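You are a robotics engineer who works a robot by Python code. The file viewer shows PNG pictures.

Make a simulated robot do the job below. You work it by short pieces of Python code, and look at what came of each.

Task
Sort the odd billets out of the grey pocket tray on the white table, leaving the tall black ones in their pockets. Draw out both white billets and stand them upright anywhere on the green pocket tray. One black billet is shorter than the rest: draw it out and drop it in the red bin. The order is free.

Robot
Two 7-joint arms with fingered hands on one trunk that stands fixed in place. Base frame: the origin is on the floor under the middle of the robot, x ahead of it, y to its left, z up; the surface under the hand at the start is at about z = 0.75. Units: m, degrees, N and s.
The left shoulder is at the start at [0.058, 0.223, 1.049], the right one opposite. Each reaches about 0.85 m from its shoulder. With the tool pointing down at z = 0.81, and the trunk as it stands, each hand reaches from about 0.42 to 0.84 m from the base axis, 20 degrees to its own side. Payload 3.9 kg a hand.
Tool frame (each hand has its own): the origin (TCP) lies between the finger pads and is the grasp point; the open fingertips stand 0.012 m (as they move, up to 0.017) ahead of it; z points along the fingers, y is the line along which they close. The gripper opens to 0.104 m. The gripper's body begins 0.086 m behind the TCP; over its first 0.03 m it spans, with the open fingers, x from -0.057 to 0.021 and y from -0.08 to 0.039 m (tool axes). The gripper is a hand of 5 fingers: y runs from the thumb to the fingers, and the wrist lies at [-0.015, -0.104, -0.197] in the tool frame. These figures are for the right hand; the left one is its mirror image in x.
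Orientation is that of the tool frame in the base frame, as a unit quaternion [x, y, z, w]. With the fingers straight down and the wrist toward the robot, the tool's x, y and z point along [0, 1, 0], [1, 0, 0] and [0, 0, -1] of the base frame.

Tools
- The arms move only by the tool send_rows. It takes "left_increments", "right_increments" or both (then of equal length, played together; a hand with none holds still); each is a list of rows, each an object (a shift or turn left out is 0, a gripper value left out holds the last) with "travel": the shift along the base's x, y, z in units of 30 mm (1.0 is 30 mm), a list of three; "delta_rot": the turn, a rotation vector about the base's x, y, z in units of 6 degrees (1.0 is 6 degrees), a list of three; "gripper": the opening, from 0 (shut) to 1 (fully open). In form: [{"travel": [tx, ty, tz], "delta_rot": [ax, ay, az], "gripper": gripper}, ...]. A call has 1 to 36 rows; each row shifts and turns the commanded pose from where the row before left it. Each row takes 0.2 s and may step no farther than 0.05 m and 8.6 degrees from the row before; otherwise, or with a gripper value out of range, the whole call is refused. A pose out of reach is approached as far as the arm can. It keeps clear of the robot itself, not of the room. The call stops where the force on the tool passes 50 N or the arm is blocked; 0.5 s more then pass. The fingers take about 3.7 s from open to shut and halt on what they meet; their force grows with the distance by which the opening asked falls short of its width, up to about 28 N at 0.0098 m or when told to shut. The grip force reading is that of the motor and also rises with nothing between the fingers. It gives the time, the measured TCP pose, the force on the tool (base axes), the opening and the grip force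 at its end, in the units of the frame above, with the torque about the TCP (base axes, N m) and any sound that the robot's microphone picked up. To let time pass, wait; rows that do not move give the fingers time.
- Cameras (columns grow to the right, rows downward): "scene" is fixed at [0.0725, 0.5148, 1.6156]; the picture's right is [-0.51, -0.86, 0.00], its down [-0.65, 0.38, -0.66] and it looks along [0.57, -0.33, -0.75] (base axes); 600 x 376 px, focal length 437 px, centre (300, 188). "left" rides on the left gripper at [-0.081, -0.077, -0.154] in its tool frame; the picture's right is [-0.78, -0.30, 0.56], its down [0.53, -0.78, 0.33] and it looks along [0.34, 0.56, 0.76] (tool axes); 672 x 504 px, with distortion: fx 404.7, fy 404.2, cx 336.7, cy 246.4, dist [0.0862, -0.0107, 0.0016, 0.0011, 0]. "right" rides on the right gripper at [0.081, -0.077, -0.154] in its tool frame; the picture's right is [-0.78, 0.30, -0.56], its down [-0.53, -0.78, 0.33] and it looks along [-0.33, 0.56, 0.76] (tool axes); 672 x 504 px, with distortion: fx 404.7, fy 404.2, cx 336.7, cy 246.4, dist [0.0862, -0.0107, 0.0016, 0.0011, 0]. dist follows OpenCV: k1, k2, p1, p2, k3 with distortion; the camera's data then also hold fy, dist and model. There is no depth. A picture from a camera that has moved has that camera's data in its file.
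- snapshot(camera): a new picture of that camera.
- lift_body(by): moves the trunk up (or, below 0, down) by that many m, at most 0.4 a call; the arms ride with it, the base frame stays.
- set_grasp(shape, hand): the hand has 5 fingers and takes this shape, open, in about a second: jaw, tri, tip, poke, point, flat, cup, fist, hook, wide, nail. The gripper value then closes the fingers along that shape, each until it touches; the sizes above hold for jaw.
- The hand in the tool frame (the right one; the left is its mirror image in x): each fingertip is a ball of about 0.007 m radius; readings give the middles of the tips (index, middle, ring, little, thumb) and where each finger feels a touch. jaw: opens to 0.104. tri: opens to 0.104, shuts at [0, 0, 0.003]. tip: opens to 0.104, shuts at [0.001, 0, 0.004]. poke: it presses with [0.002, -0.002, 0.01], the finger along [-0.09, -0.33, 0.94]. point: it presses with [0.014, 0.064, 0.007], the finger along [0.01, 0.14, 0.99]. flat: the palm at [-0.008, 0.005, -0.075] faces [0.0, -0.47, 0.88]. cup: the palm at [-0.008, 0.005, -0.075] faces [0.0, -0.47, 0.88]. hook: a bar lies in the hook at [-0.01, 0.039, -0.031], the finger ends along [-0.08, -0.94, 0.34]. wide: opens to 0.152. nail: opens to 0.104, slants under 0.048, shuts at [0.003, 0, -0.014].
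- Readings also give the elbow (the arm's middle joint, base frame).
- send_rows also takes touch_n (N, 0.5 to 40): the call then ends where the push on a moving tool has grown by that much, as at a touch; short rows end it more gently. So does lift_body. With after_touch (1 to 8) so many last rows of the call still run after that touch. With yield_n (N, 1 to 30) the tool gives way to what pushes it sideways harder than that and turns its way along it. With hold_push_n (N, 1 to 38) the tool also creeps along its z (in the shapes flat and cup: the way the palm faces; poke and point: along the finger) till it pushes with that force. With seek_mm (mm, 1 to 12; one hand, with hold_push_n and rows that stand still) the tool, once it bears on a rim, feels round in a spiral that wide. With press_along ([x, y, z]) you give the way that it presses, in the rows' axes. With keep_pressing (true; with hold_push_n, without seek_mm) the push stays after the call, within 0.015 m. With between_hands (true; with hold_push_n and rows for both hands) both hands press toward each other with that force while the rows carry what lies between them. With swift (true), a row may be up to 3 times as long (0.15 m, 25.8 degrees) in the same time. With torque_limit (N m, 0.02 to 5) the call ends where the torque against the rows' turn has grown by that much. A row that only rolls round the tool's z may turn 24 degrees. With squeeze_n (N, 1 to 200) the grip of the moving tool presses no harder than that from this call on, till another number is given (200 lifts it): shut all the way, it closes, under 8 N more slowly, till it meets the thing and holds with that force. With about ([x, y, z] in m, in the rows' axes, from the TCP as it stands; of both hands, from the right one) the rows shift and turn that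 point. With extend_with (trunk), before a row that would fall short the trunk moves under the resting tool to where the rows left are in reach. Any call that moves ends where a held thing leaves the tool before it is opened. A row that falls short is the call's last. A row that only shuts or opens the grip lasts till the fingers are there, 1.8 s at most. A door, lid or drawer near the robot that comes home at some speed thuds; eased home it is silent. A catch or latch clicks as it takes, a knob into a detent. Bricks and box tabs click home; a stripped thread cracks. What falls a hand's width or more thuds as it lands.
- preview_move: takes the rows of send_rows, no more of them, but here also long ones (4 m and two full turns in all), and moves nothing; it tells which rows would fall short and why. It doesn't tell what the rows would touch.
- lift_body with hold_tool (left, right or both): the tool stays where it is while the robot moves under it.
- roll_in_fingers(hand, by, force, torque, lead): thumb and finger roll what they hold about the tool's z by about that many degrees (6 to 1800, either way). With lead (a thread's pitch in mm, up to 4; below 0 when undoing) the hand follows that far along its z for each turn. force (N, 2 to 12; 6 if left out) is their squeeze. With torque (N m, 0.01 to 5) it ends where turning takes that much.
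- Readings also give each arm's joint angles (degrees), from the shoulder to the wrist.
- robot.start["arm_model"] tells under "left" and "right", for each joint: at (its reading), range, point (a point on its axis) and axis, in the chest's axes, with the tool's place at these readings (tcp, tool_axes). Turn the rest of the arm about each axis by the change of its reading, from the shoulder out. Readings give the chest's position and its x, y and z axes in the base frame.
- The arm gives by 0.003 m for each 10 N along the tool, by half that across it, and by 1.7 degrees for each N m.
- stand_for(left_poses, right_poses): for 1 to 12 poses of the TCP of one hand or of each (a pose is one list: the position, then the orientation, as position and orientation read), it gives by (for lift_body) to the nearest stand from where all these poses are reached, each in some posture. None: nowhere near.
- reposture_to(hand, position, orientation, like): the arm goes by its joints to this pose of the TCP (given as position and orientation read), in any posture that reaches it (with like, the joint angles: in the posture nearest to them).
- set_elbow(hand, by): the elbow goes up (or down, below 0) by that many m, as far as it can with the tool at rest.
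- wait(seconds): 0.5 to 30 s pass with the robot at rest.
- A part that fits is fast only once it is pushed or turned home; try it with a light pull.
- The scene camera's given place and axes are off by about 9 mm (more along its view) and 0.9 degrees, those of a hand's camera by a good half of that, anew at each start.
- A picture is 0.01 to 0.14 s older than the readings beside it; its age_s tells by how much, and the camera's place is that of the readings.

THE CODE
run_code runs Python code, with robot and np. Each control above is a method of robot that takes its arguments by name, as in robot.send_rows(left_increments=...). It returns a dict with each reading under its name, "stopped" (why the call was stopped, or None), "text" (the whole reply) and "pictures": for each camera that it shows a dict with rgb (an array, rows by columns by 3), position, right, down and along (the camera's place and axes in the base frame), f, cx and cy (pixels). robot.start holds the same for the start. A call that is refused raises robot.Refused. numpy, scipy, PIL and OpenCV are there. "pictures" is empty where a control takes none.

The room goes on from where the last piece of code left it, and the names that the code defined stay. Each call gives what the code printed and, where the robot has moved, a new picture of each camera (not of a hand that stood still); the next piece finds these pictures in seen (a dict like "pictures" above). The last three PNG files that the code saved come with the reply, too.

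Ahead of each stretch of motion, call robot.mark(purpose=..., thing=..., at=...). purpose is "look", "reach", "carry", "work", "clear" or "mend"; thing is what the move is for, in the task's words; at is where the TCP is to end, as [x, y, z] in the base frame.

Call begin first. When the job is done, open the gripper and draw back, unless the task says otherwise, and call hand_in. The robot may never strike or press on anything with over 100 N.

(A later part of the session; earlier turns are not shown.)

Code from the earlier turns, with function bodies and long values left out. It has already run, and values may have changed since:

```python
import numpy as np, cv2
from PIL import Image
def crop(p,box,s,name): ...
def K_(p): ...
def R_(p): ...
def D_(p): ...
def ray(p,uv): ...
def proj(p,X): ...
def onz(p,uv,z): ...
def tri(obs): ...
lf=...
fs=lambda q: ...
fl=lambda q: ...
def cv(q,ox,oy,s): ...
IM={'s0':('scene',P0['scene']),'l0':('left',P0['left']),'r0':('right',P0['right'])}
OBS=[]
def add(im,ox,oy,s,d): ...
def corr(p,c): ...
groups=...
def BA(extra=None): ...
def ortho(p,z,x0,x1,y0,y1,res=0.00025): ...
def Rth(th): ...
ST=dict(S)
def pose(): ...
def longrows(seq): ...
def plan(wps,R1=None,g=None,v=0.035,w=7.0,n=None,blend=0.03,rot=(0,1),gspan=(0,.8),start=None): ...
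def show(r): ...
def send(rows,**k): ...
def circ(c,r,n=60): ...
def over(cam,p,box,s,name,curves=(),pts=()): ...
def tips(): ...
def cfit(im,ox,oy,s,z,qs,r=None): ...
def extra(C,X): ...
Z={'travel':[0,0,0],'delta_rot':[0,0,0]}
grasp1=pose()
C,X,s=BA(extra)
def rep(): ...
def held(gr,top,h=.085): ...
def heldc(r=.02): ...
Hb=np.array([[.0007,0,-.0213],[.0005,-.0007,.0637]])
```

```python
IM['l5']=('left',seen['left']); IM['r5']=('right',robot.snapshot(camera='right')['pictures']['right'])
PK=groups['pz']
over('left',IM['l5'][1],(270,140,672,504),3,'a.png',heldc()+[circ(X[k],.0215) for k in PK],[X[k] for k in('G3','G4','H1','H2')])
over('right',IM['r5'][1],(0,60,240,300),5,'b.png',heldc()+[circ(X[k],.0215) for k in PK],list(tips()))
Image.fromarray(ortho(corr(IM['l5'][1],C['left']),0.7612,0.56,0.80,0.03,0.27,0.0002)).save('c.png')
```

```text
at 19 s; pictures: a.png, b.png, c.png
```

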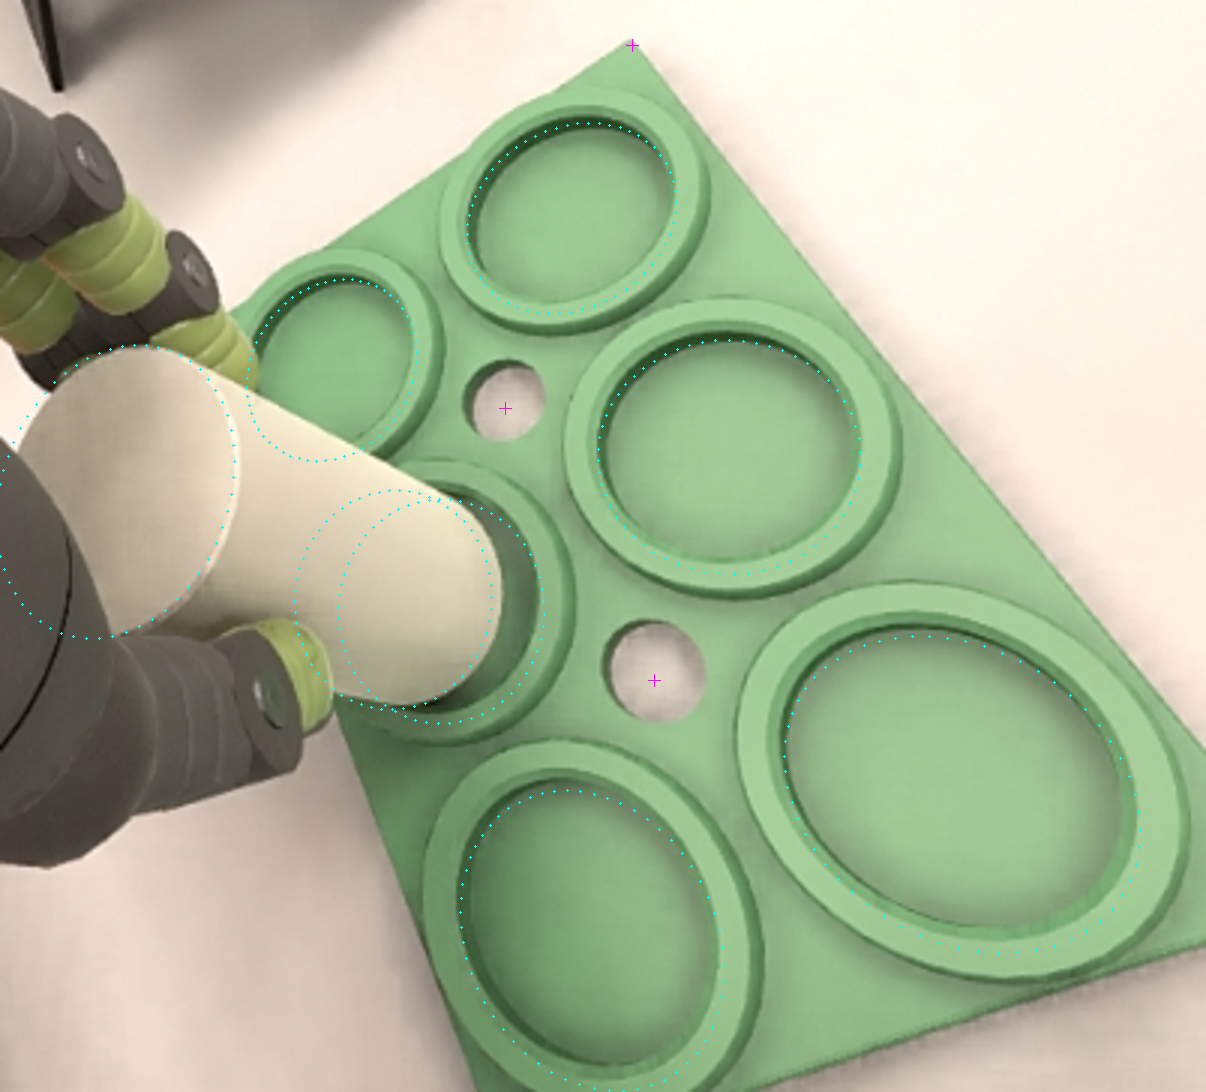

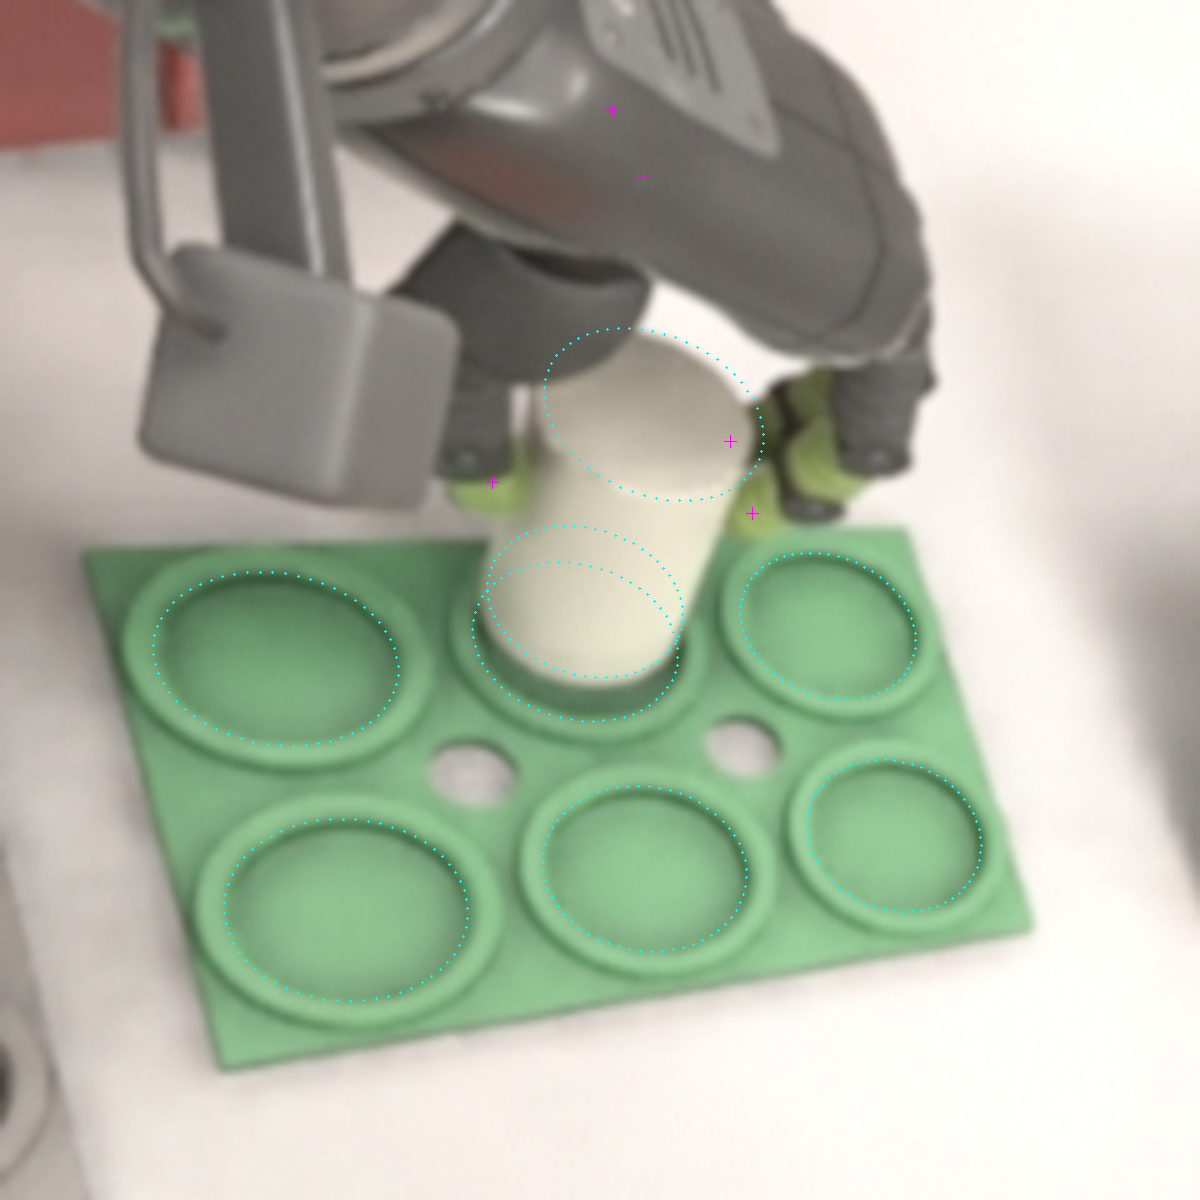

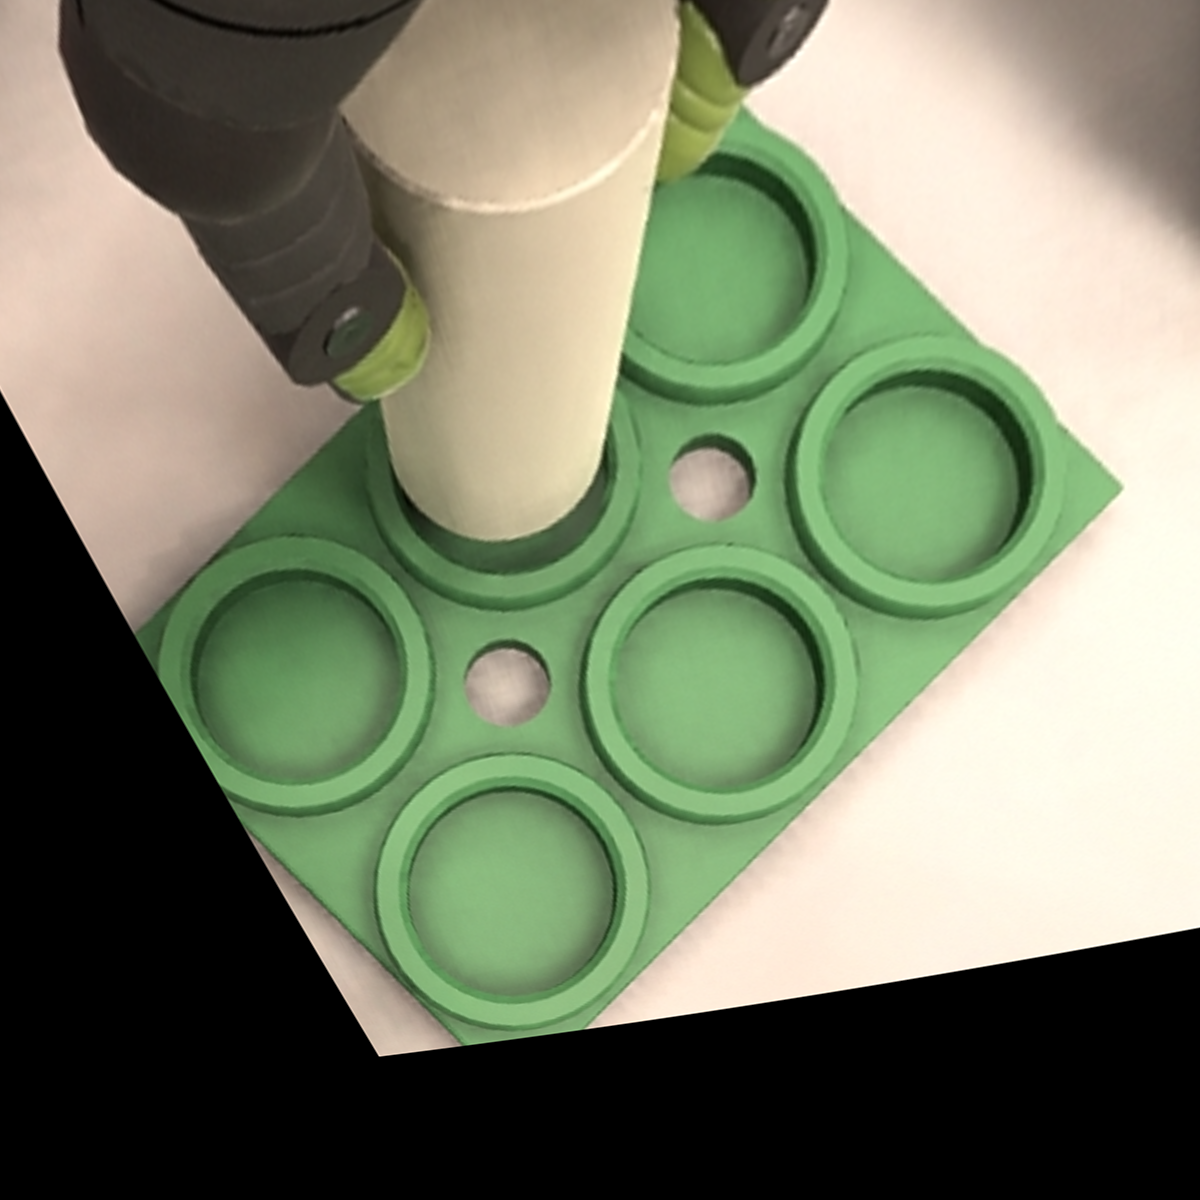

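```python
def oadd(im,z,x1,y1,res,d):
    cam,p=IM[im]
    for k,(u,v) in d.items(): OBS.append((im,k,tuple(proj(corr(p,C[cam]),[x1-v*res,y1-u*res,z])[0])))
oadd('l5',.7612,.80,.27,.0002,{'p10':(511.5,888.5),'p11':(722,678.5),'p00':(293.5,669),'p12':(931,468),'H1':(507,683),'H2':(712,477),'G3':(1124,488)})
add('r5',0,60,5,{'G1':(82,551),'G2':(905,527),'G3':(1034,928),'G4':(221,1068),'H1':(473,773),'H2':(743,747),'p00':(278,657),'p02':(829,626),'p10':(348,909),'p11':(647,868),'p12':(895,835)})
zb=.7792
OBS.append(('l5','F1',cfit('l5',270,140,3,zb,[(470,517),(493,552),(501,592),(490,642),(455,688),(410,706),(370,703)],r=.02)))
OBS.append(('r5','F1',cfit('r5',0,60,5,zb,[(481,612),(497,646),(540,676),(592,687),(640,677),(672,648)],r=.02)))
OBS.append(('l5','F2',cfit('l5',270,140,3,zb+.085,[(20,450),(62,380),(140,346),(210,380),(240,462),(208,572),(150,625),(115,635)],r=.02)))
OBS.append(('r5','F2',cfit('r5',0,60,5,zb+.085,[(537,400),(565,460),(640,498),(715,491),(753,440),(722,372),(650,334)],r=.02)))
C,X,s=BA(extra); print(s.cost,np.abs(s.fun).max()); rep()
print(X['F1'],X['F2'],X['p01']-X['F1'],[pose()[0]+pose()[1].apply(a) for a in Hb])
for i,k,uv in OBS:
    if i in('l5','r5'): print(i,k,np.round(proj(corr(IM[i][1],C[IM[i][0]]),X[k])[0]-uv,1))
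```

```text
circle [0.7047 0.1717 0.7792] r 0.0200 res 0.0001
circle [0.7029 0.1725 0.7792] r 0.0201 res 0.0003
circle [0.7056 0.172  0.8642] r 0.0198 res 0.0005
circle [0.7053 0.1733 0.8642] r 0.0199 res 0.0005
40.87824633980935 2.9811601741379117
scene [ 0.0034  0.0074 -0.0009] [0.1244 0.2593 0.1106]
left [-0.0015  0.0082  0.0072] [-0.5141 -0.2432  0.0255]
right [ 0.0006 -0.0033 -0.0023] [-0.1248 -0.5027 -0.0988]
C3 [0.4205 0.3353 0.8402]
C0 [0.5476 0.2092 0.8402]
B0 [0.5909 0.2525 0.8206]
A0 [0.6334 0.296  0.84  ]
T1 [0.3794 0.3339 0.7529]
p00 [0.6664 0.2114 0.758 ]
p01 [0.7076 0.1691 0.7579]
p10 [0.6225 0.1676 0.7579]
p11 [0.6649 0.1253 0.758 ]
[0.7099 0.1715 0.7682] [0.7105 0.172  0.8579] [-0.0024 -0.0024 -0.0102] [array([0.7068, 0.1722, 0.8642]), array([0.7061, 0.1727, 0.7792])]
l5 p10 [0.1 0.1]
l5 p11 [0.1 0.6]
l5 p00 [ 1.1 -0.1]
l5 p12 [0.4 0.9]
l5 H1 [-0.5 -0.6]
l5 H2 [-0.1 -0.1]
l5 G3 [-0.3  0.1]
r5 G1 [-0.1  0.2]
r5 G2 [-0.1 -0.2]
r5 G3 [0.1 0.3]
r5 G4 [ 0.1 -0.1]
r5 H1 [-0.5  0.2]
r5 H2 [-0.1  0. ]
r5 p00 [ 0.3 -0.3]
r5 p02 [ 0. -0.]
r5 p10 [ 0.3 -0.2]
r5 p11 [ 0.5 -0. ]
r5 p12 [ 0.7 -0.2]
l5 F1 [0. 0.]
r5 F1 [ 0. -0.]
l5 F2 [-0.  0.]
r5 F2 [0.  0.1]
at 19 s; pictures: none, as the robot has not moved
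```

```python
robot.mark(purpose="carry",thing="white billet",at=[0.7088,0.1695,0.820])
r=send(plan([(.7088,.1695,.829)],Rth(-45),v=0.006))
IM['l6']=('left',robot.snapshot(camera='left')['pictures']['left']); IM['r6']=('right',robot.snapshot(camera='right')['pictures']['right'])
over('left',IM['l6'][1],(330,250,530,420),6,'a.png',heldc()+[circ(X[k],.0215) for k in PK],[X[k] for k in('G3','G4','H1','H2')])
over('right',IM['r6'][1],(60,110,180,230),8,'b.png',[circ(X[k],.0215) for k in PK])
```

```text
stopped None t 19.7 pos [0.7091 0.1692 0.8304] th -45.0 z [-0.0018 -0.0008 -1.    ]
   left_wrist_force: [0.0, -0.5, -1.7]
   left_torque: [-0.03, 0.03, 0.01]
   left_gripper_width: 0.0308
   left_finger_force: 15.4
   left_fingertips: [[-0.0089, 0.0212, 0.0043], [0.0093, 0.0223, 0.0045], [0.0255, -0.0032, -0.0654], [0.0368, -0.0061, -0.0694], [-0.0004, -0.026, 0.0032]]
   left_touch: [[-0.0074, 0.0168, 0.004], [0.0071, 0.0172, 0.0041], -, -, [-0.0001, -0.021, 0.0034]]
   left_joint angles: [83.7, 23.3, -53.9, 51.4, 75.2, -68.8, -26.3]
   left_elbow: [0.358, 0.3371, 0.9761]
   left joints allow a turn about the tool's z of: [20.0, -120.0]
   chest position: [0.0217, 0.0005, 1.0554]
at 20 s; pictures: scene, left, a.png, b.png
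```

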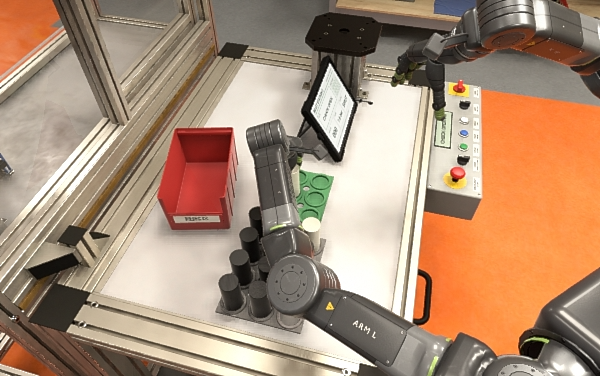

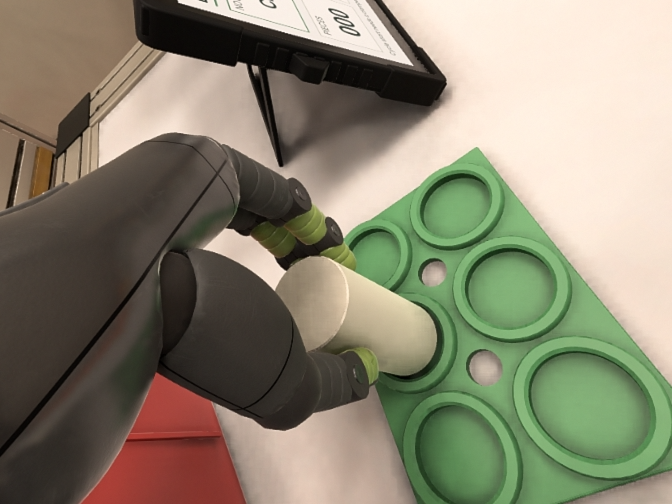

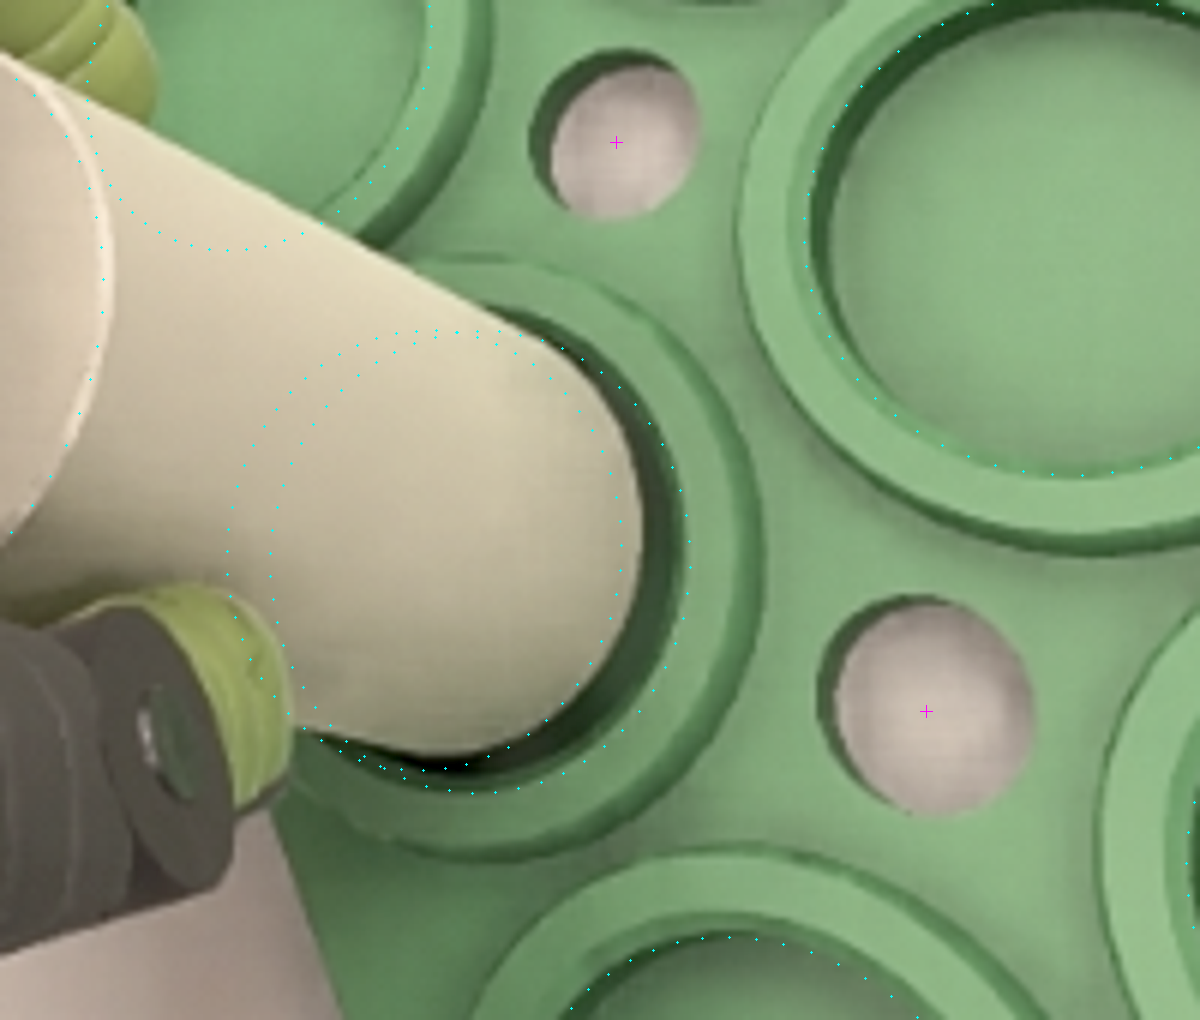

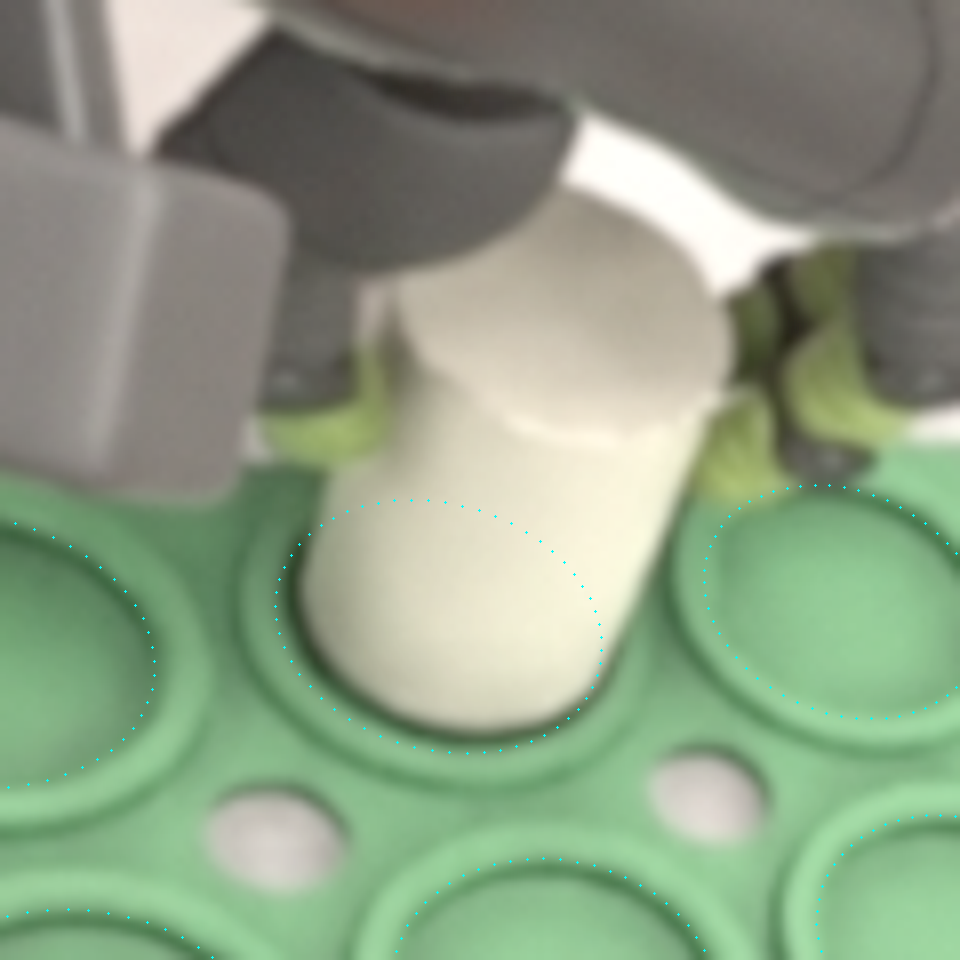

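```python
r=send(plan([(.7088,.1694,.8165)],Rth(-45),n=7),touch_n=2.5)
IM['l7']=('left',robot.snapshot(camera='left')['pictures']['left'])
over('left',IM['l7'][1],(330,250,530,420),6,'a.png')
```

```text
stopped stopped in row 7 (left hand): the force on the tool changed by as much as was asked; the commanded pose now lies on the row's line, as far along as the tool got t 21.7 pos [0.7094 0.1697 0.8194] th -45.0 z [-0.0026  0.0011 -1.    ]
   left_wrist_force: [-0.1, 0.2, -0.6]
   left_torque: [0.0, 0.02, 0.0]
   left_gripper_width: 0.0318
   left_finger_force: 14.8
   left_fingertips: [[-0.0089, 0.0212, 0.0043], [0.009, 0.0212, 0.0041], [0.0255, -0.0032, -0.0654], [0.0368, -0.0061, -0.0694], [-0.0002, -0.0271, 0.0026]]
   left_touch: [[-0.0078, 0.0172, 0.0041], [0.0072, 0.0174, 0.0037], -, -, [0.0006, -0.0216, 0.0036]]
   left_joint angles: [82.8, 23.1, -53.8, 50.8, 74.9, -67.9, -27.0]
   left_elbow: [0.3568, 0.3385, 0.9701]
   left joints allow a turn about the tool's z of: [20.0, -120.0]
   chest position: [0.0216, 0.0004, 1.0554]
   stopped in row 7 (left hand): the force on the tool changed by as much as was asked; the commanded pose now lies on the row's line, as far along as the tool got
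at 22 s; pictures: scene, left, a.png
```

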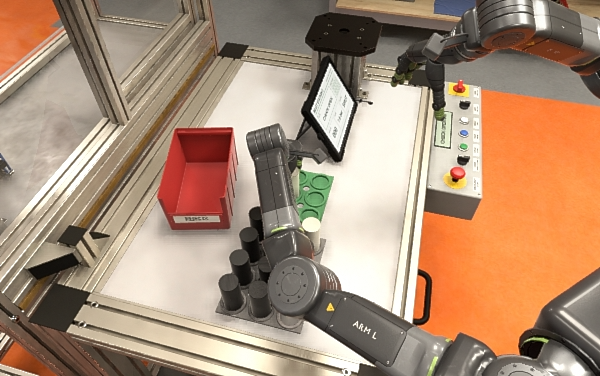

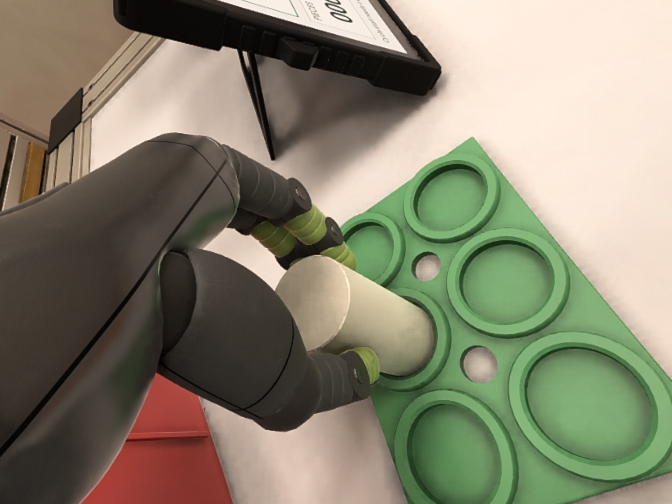

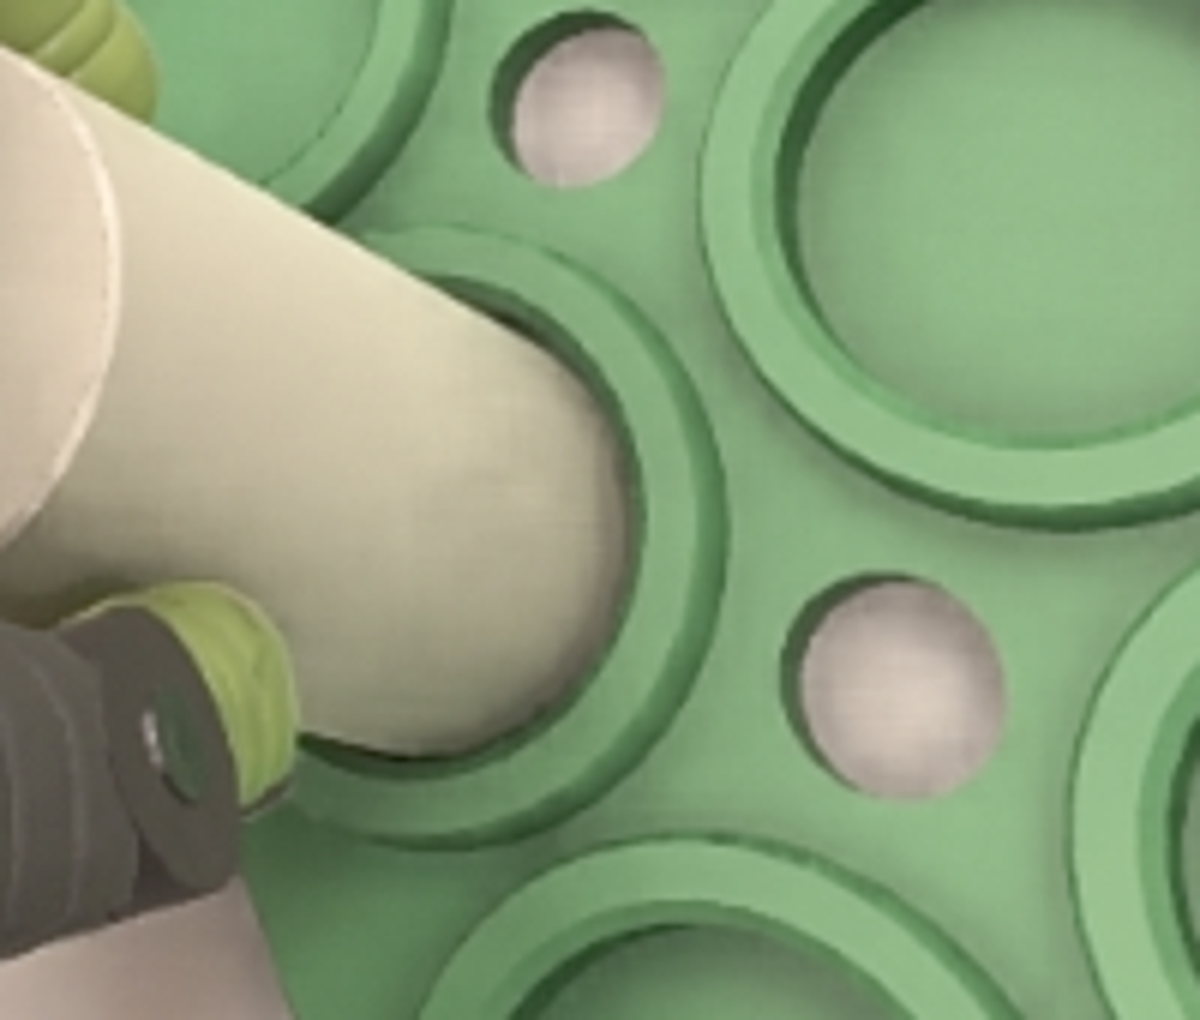

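```python
robot.mark(purpose="clear",thing="white billet",at=[0.709,0.1697,0.885])
r=send([dict(Z,gripper=0.58)])
robot.mark(purpose="reach",thing="second white billet",at=[0.547,0.209,0.820])
r=send(plan([(.7092,.1697,.89),(.5473,.2092,.89),(.5473,.2092,.862)],Rth(-90),v=.03,blend=.025,rot=(.2,.9)))
IM['l8']=('left',robot.snapshot(camera='left')['pictures']['left'])
over('left',IM['l8'][1],(130,200,480,504),4,'a.png',[circ(X[k],.0197) for k in lf],list(tips())+[X['T2']])
```

```text
stopped None t 23.2 pos [0.7095 0.1699 0.8189] th -45.0 z [-0.0018 -0.0008 -1.    ]
   left_wrist_force: [-0.2, -0.8, 0.7]
   left_mean force: [-0.16, -0.05, 0.21]
   left_torque: [0.01, 0.01, -0.02]
   left_gripper_width: 0.0597
   left_finger_force: 0.0
   left_fingertips: [[-0.0093, 0.0364, 0.0029], [0.0087, 0.0371, 0.0042], [0.0252, -0.0066, -0.0564], [0.0363, -0.0081, -0.063], [-0.0001, -0.0385, 0.0025]]
   left_joint angles: [82.7, 23.0, -53.8, 50.7, 74.9, -67.8, -27.1]
   left_elbow: [0.3551, 0.3359, 0.9681]
   left joints allow a turn about the tool's z of: [20.0, -120.0]
   chest position: [0.0214, 0.0004, 1.0554]
stopped None t 26.3 pos [0.5459 0.2078 0.8608] th -90.3 z [ 0.01   -0.002  -0.9999]
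   left_wrist_force: [-0.1, -0.3, 0.6]
   left_torque: [0.02, 0.01, 0.02]
   left_gripper_width: 0.06
   left_finger_force: 0.1
   left_fingertips: [[-0.0093, 0.0364, 0.0029], [0.0087, 0.0371, 0.0042], [0.0251, -0.0065, -0.0544], [0.0363, -0.0075, -0.062], [-0.0001, -0.0385, 0.0025]]
   left_joint angles: [74.9, 40.8, -45.6, 80.6, 97.5, -92.3, -55.8]
   left_elbow: [0.3018, 0.4252, 0.9524]
   left joints allow a turn about the tool's z of: [110.0, -220.0]
   chest position: [0.0211, 0.0009, 1.055]
at 26 s; pictures: scene, left, a.png
```

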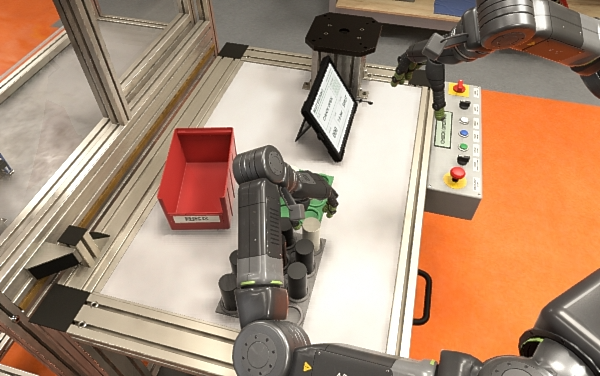

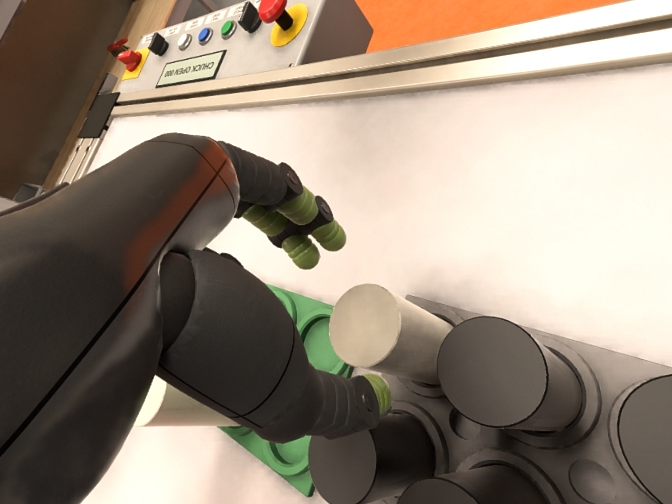

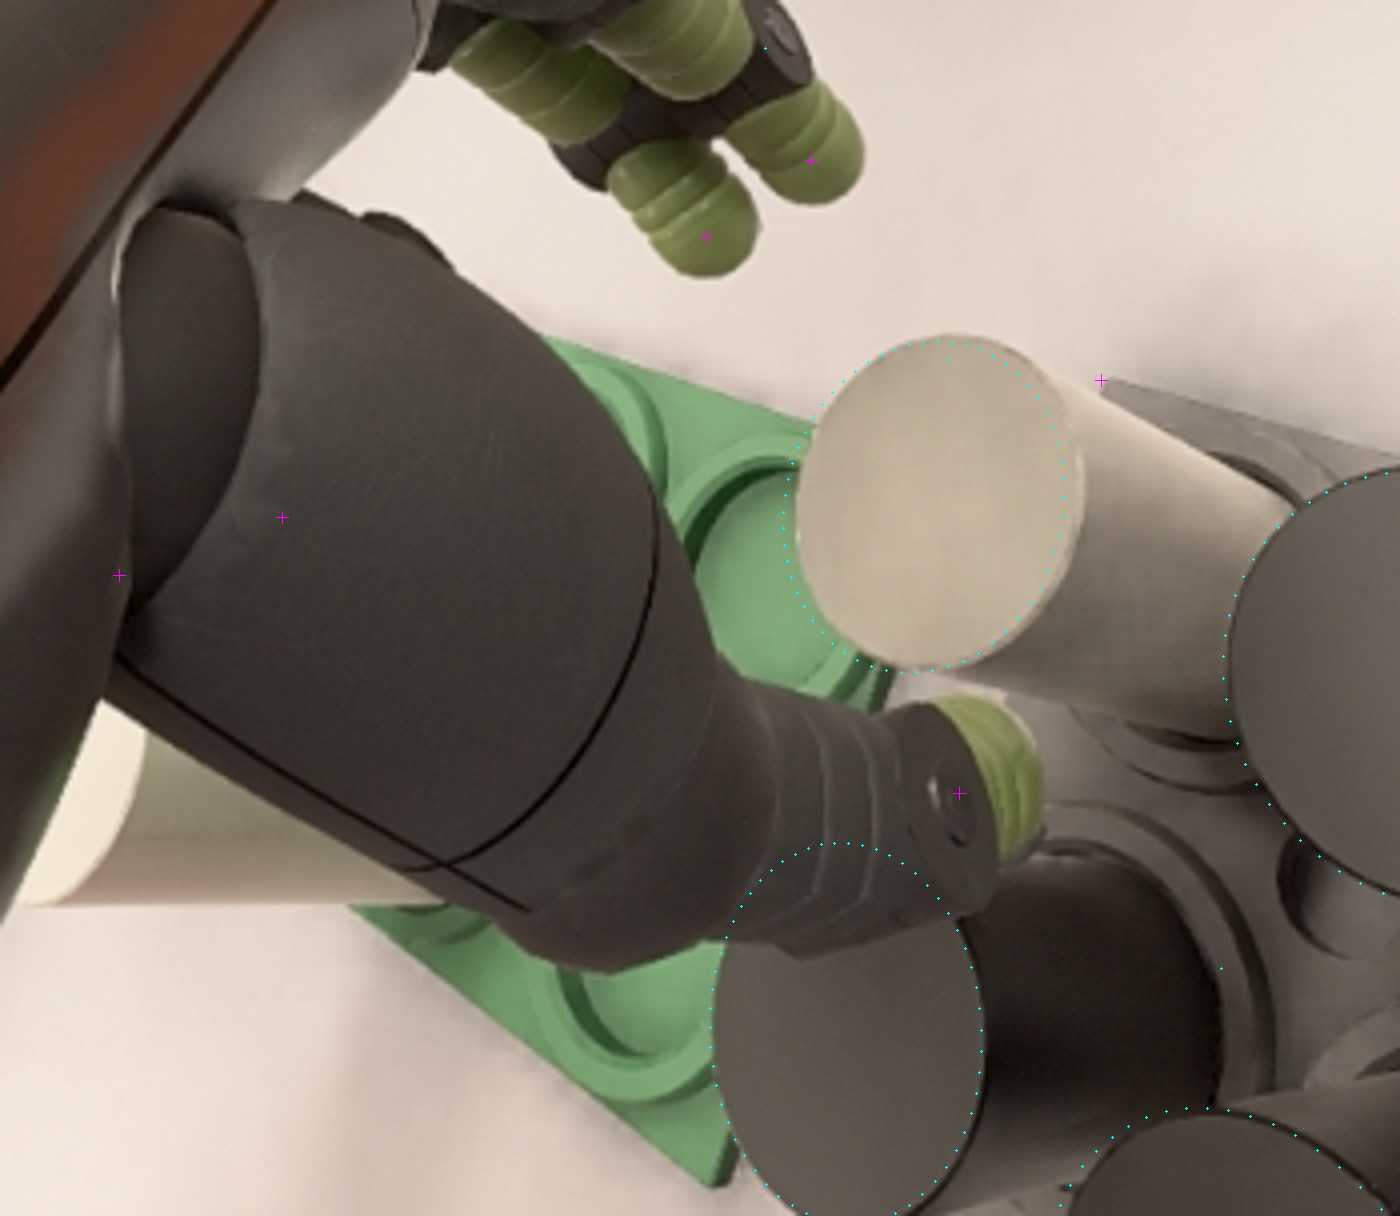

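```python
uv=cfit('l8',130,200,4,.8405,[(795,525),(950,334),(1083,480),(925,668),(835,395),(1050,372),(1035,617),(830,622)]); OBS.append(('l8','C0',uv))
c0=onz(corr(IM['l8'][1],C['left']),uv,.8405)
OBS.append(('l8','B0',cfit('l8',130,200,4,.8205,[(711,1020),(724,942),(962,920),(984,1050),(935,1205),(775,1205),(735,1140),(968,1145)])))
add('l8',130,200,4,{'T2':(1107,377),'G1':(713,1187)})
robot.mark(purpose="reach",thing="second white billet",at=[float(c0[0]),float(c0[1]),0.820])
r=send(plan([(c0[0]-.0005,c0[1],.82)],Rth(-90),v=.012))
IM['l9']=('left',robot.snapshot(camera='left')['pictures']['left'])
over('left',IM['l9'][1],(130,200,480,504),4,'a.png',heldc(),list(tips())+[X['T2']])
```

```text
circle [0.5452 0.2096 0.8405] r 0.0200 res 0.0005
circle [0.5907 0.2531 0.8205] r 0.0202 res 0.0007
stopped None t 27.6 pos [0.5446 0.2118 0.8208] th -89.9 z [-0.004 -0.002 -1.   ]
   left_wrist_force: [-0.4, -0.1, 0.3]
   left_torque: [0.0, 0.03, 0.01]
   left_gripper_width: 0.06
   left_finger_force: 0.1
   left_fingertips: [[-0.0093, 0.0364, 0.0029], [0.0087, 0.0371, 0.0042], [0.0251, -0.0065, -0.0544], [0.0363, -0.0075, -0.062], [-0.0001, -0.0385, 0.0025]]
   left_joint angles: [70.7, 41.0, -46.1, 80.0, 96.0, -89.4, -58.3]
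   left_elbow: [0.292, 0.4267, 0.9342]
   left joints allow a turn about the tool's z of: [110.0, -220.0]
   chest position: [0.0211, 0.0008, 1.055]
at 28 s; pictures: scene, left, a.png
```

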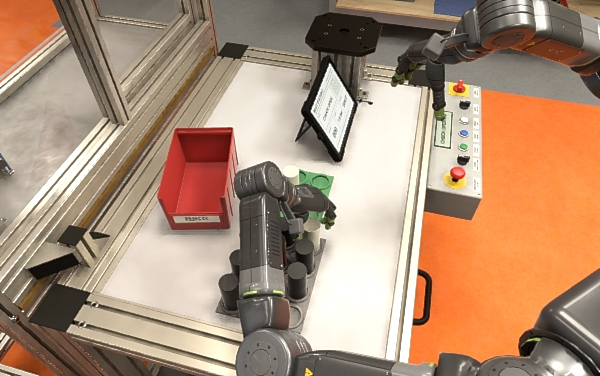

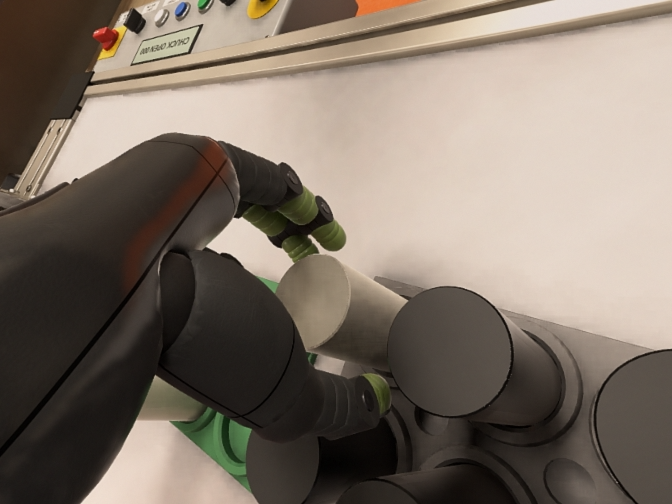

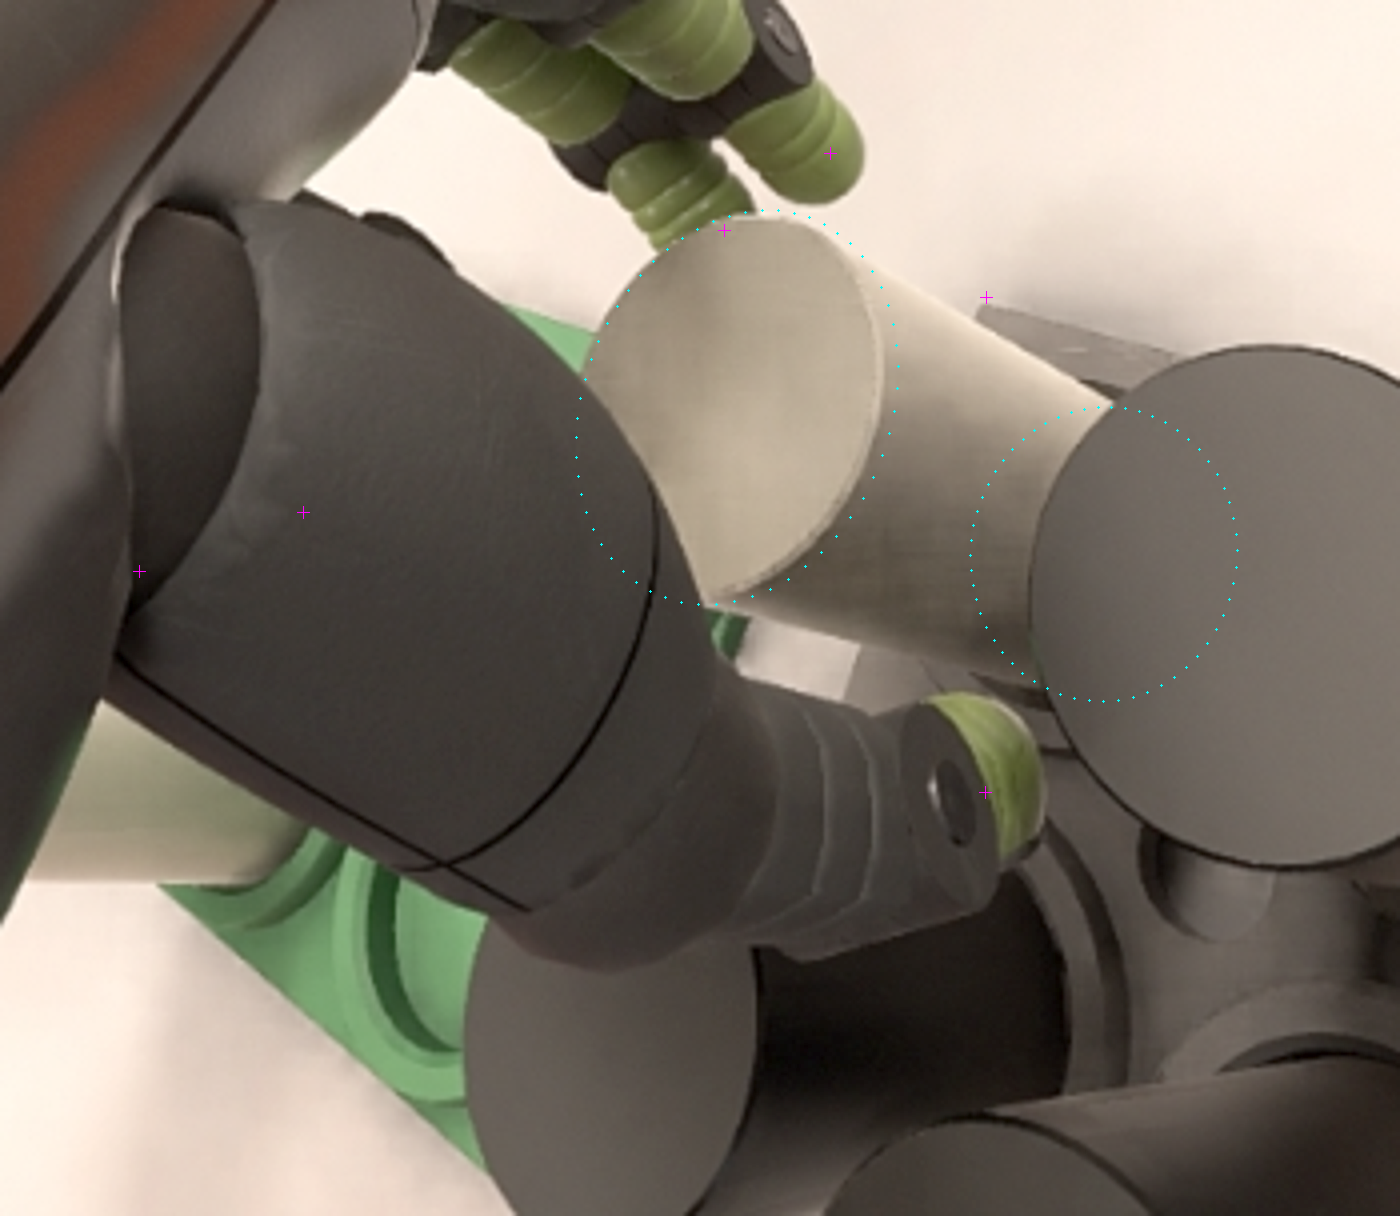

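```python
r=send([dict(Z,gripper=0.0),Z],squeeze_n=15)
grasp2=pose()
if 0.027<ST['left_gripper_width']<0.04 and ST['left_finger_force']>8:
    p=grasp2[0]
    robot.mark(purpose="carry",thing="second white billet",at=[0.623,0.168,0.820])
    r=send(plan([(p[0],p[1],.866),(.6230,.168,.866),(.6230,.168,.835)],Rth(-90),v=.018,blend=.02))
```

```text
stopped None t 29.8 pos [0.5444 0.212  0.8209] th -89.9 z [-0.004 -0.002 -1.   ]
   left_wrist_force: [-0.2, -0.6, 0.0]
   left_mean force: [0.07, -0.08, 0.08]
   left_torque: [-0.03, 0.01, 0.0]
   left_gripper_width: 0.0334
   left_finger_force: 10.2
   left_fingertips: [[-0.0095, 0.022, 0.0046], [0.0072, 0.023, 0.0044], [0.0255, -0.006, -0.0614], [0.0358, -0.0075, -0.0669], [-0.0001, -0.026, 0.0025]]
   left_touch: [[-0.0063, 0.0175, 0.0034], [0.007, 0.0181, 0.0037], -, -, [0.0002, -0.0211, 0.0028]]
   left_joint angles: [70.7, 41.0, -46.1, 80.1, 96.0, -89.4, -58.3]
   left_elbow: [0.292, 0.4267, 0.9342]
   left joints allow a turn about the tool's z of: [110.0, -220.0]
   chest position: [0.0211, 0.0009, 1.055]
stopped None t 32.5 pos [0.624  0.1658 0.8373] th -89.9 z [-0.004 -0.002 -1.   ]
   left_wrist_force: [0.0, -0.1, 0.1]
   left_torque: [0.01, -0.02, -0.06]
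   left_gripper_width: 0.0293
   left_finger_force: 14.7
   left_fingertips: [[-0.0086, 0.0175, 0.0041], [0.0098, 0.0228, 0.0039], [0.0243, -0.0036, -0.0672], [0.0371, -0.0071, -0.0709], [0.0001, -0.0244, 0.0027]]
   left_touch: [[-0.0038, 0.014, 0.0041], [0.0095, 0.0181, 0.0049], -, -, [0.0019, -0.0185, 0.003]]
   left_joint angles: [82.2, 24.9, -49.9, 53.5, 91.8, -90.9, -66.5]
   left_elbow: [0.3514, 0.3482, 0.971]
   left joints allow a turn about the tool's z of: [30.0, -210.0]
   chest position: [0.0213, 0.0007, 1.0556]
at 33 s; pictures: scene, left
```

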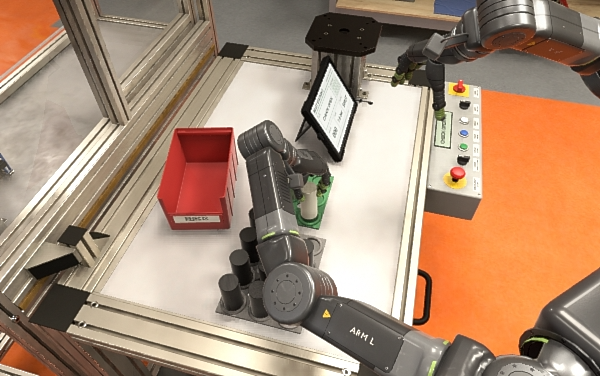

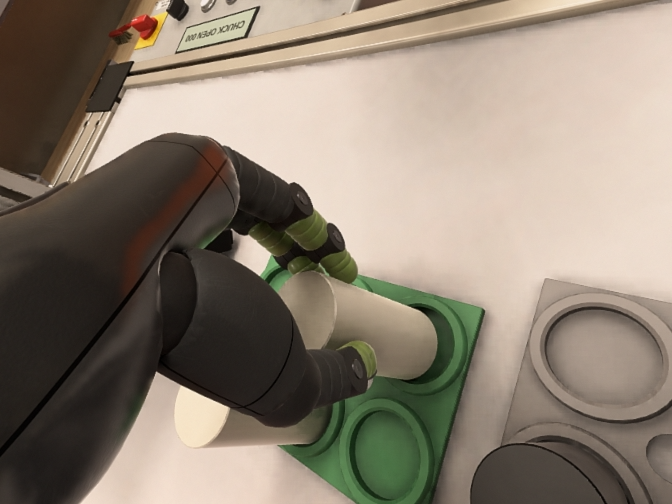

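```python
r=robot.snapshot(camera='left'); print(r['text'][:600]); IM['l10']=('left',r['pictures']['left']); IM['r10']=('right',robot.snapshot(camera='right')['pictures']['right']); IM['s10']=('scene',seen['scene'])
over('left',IM['l10'][1],(230,210,500,450),5,'a.png',heldc()+[circ(X[k],.0215) for k in PK],list(tips())+[X['G4']])
over('right',IM['r10'][1],(0,110,180,290),6,'b.png',heldc(),list(tips()))
over('scene',IM['s10'][1],(270,150,360,260),10,'c.png',heldc(),list(tips()))
```

```text
taken
at 33 s; pictures: a.png, b.png, c.png
```

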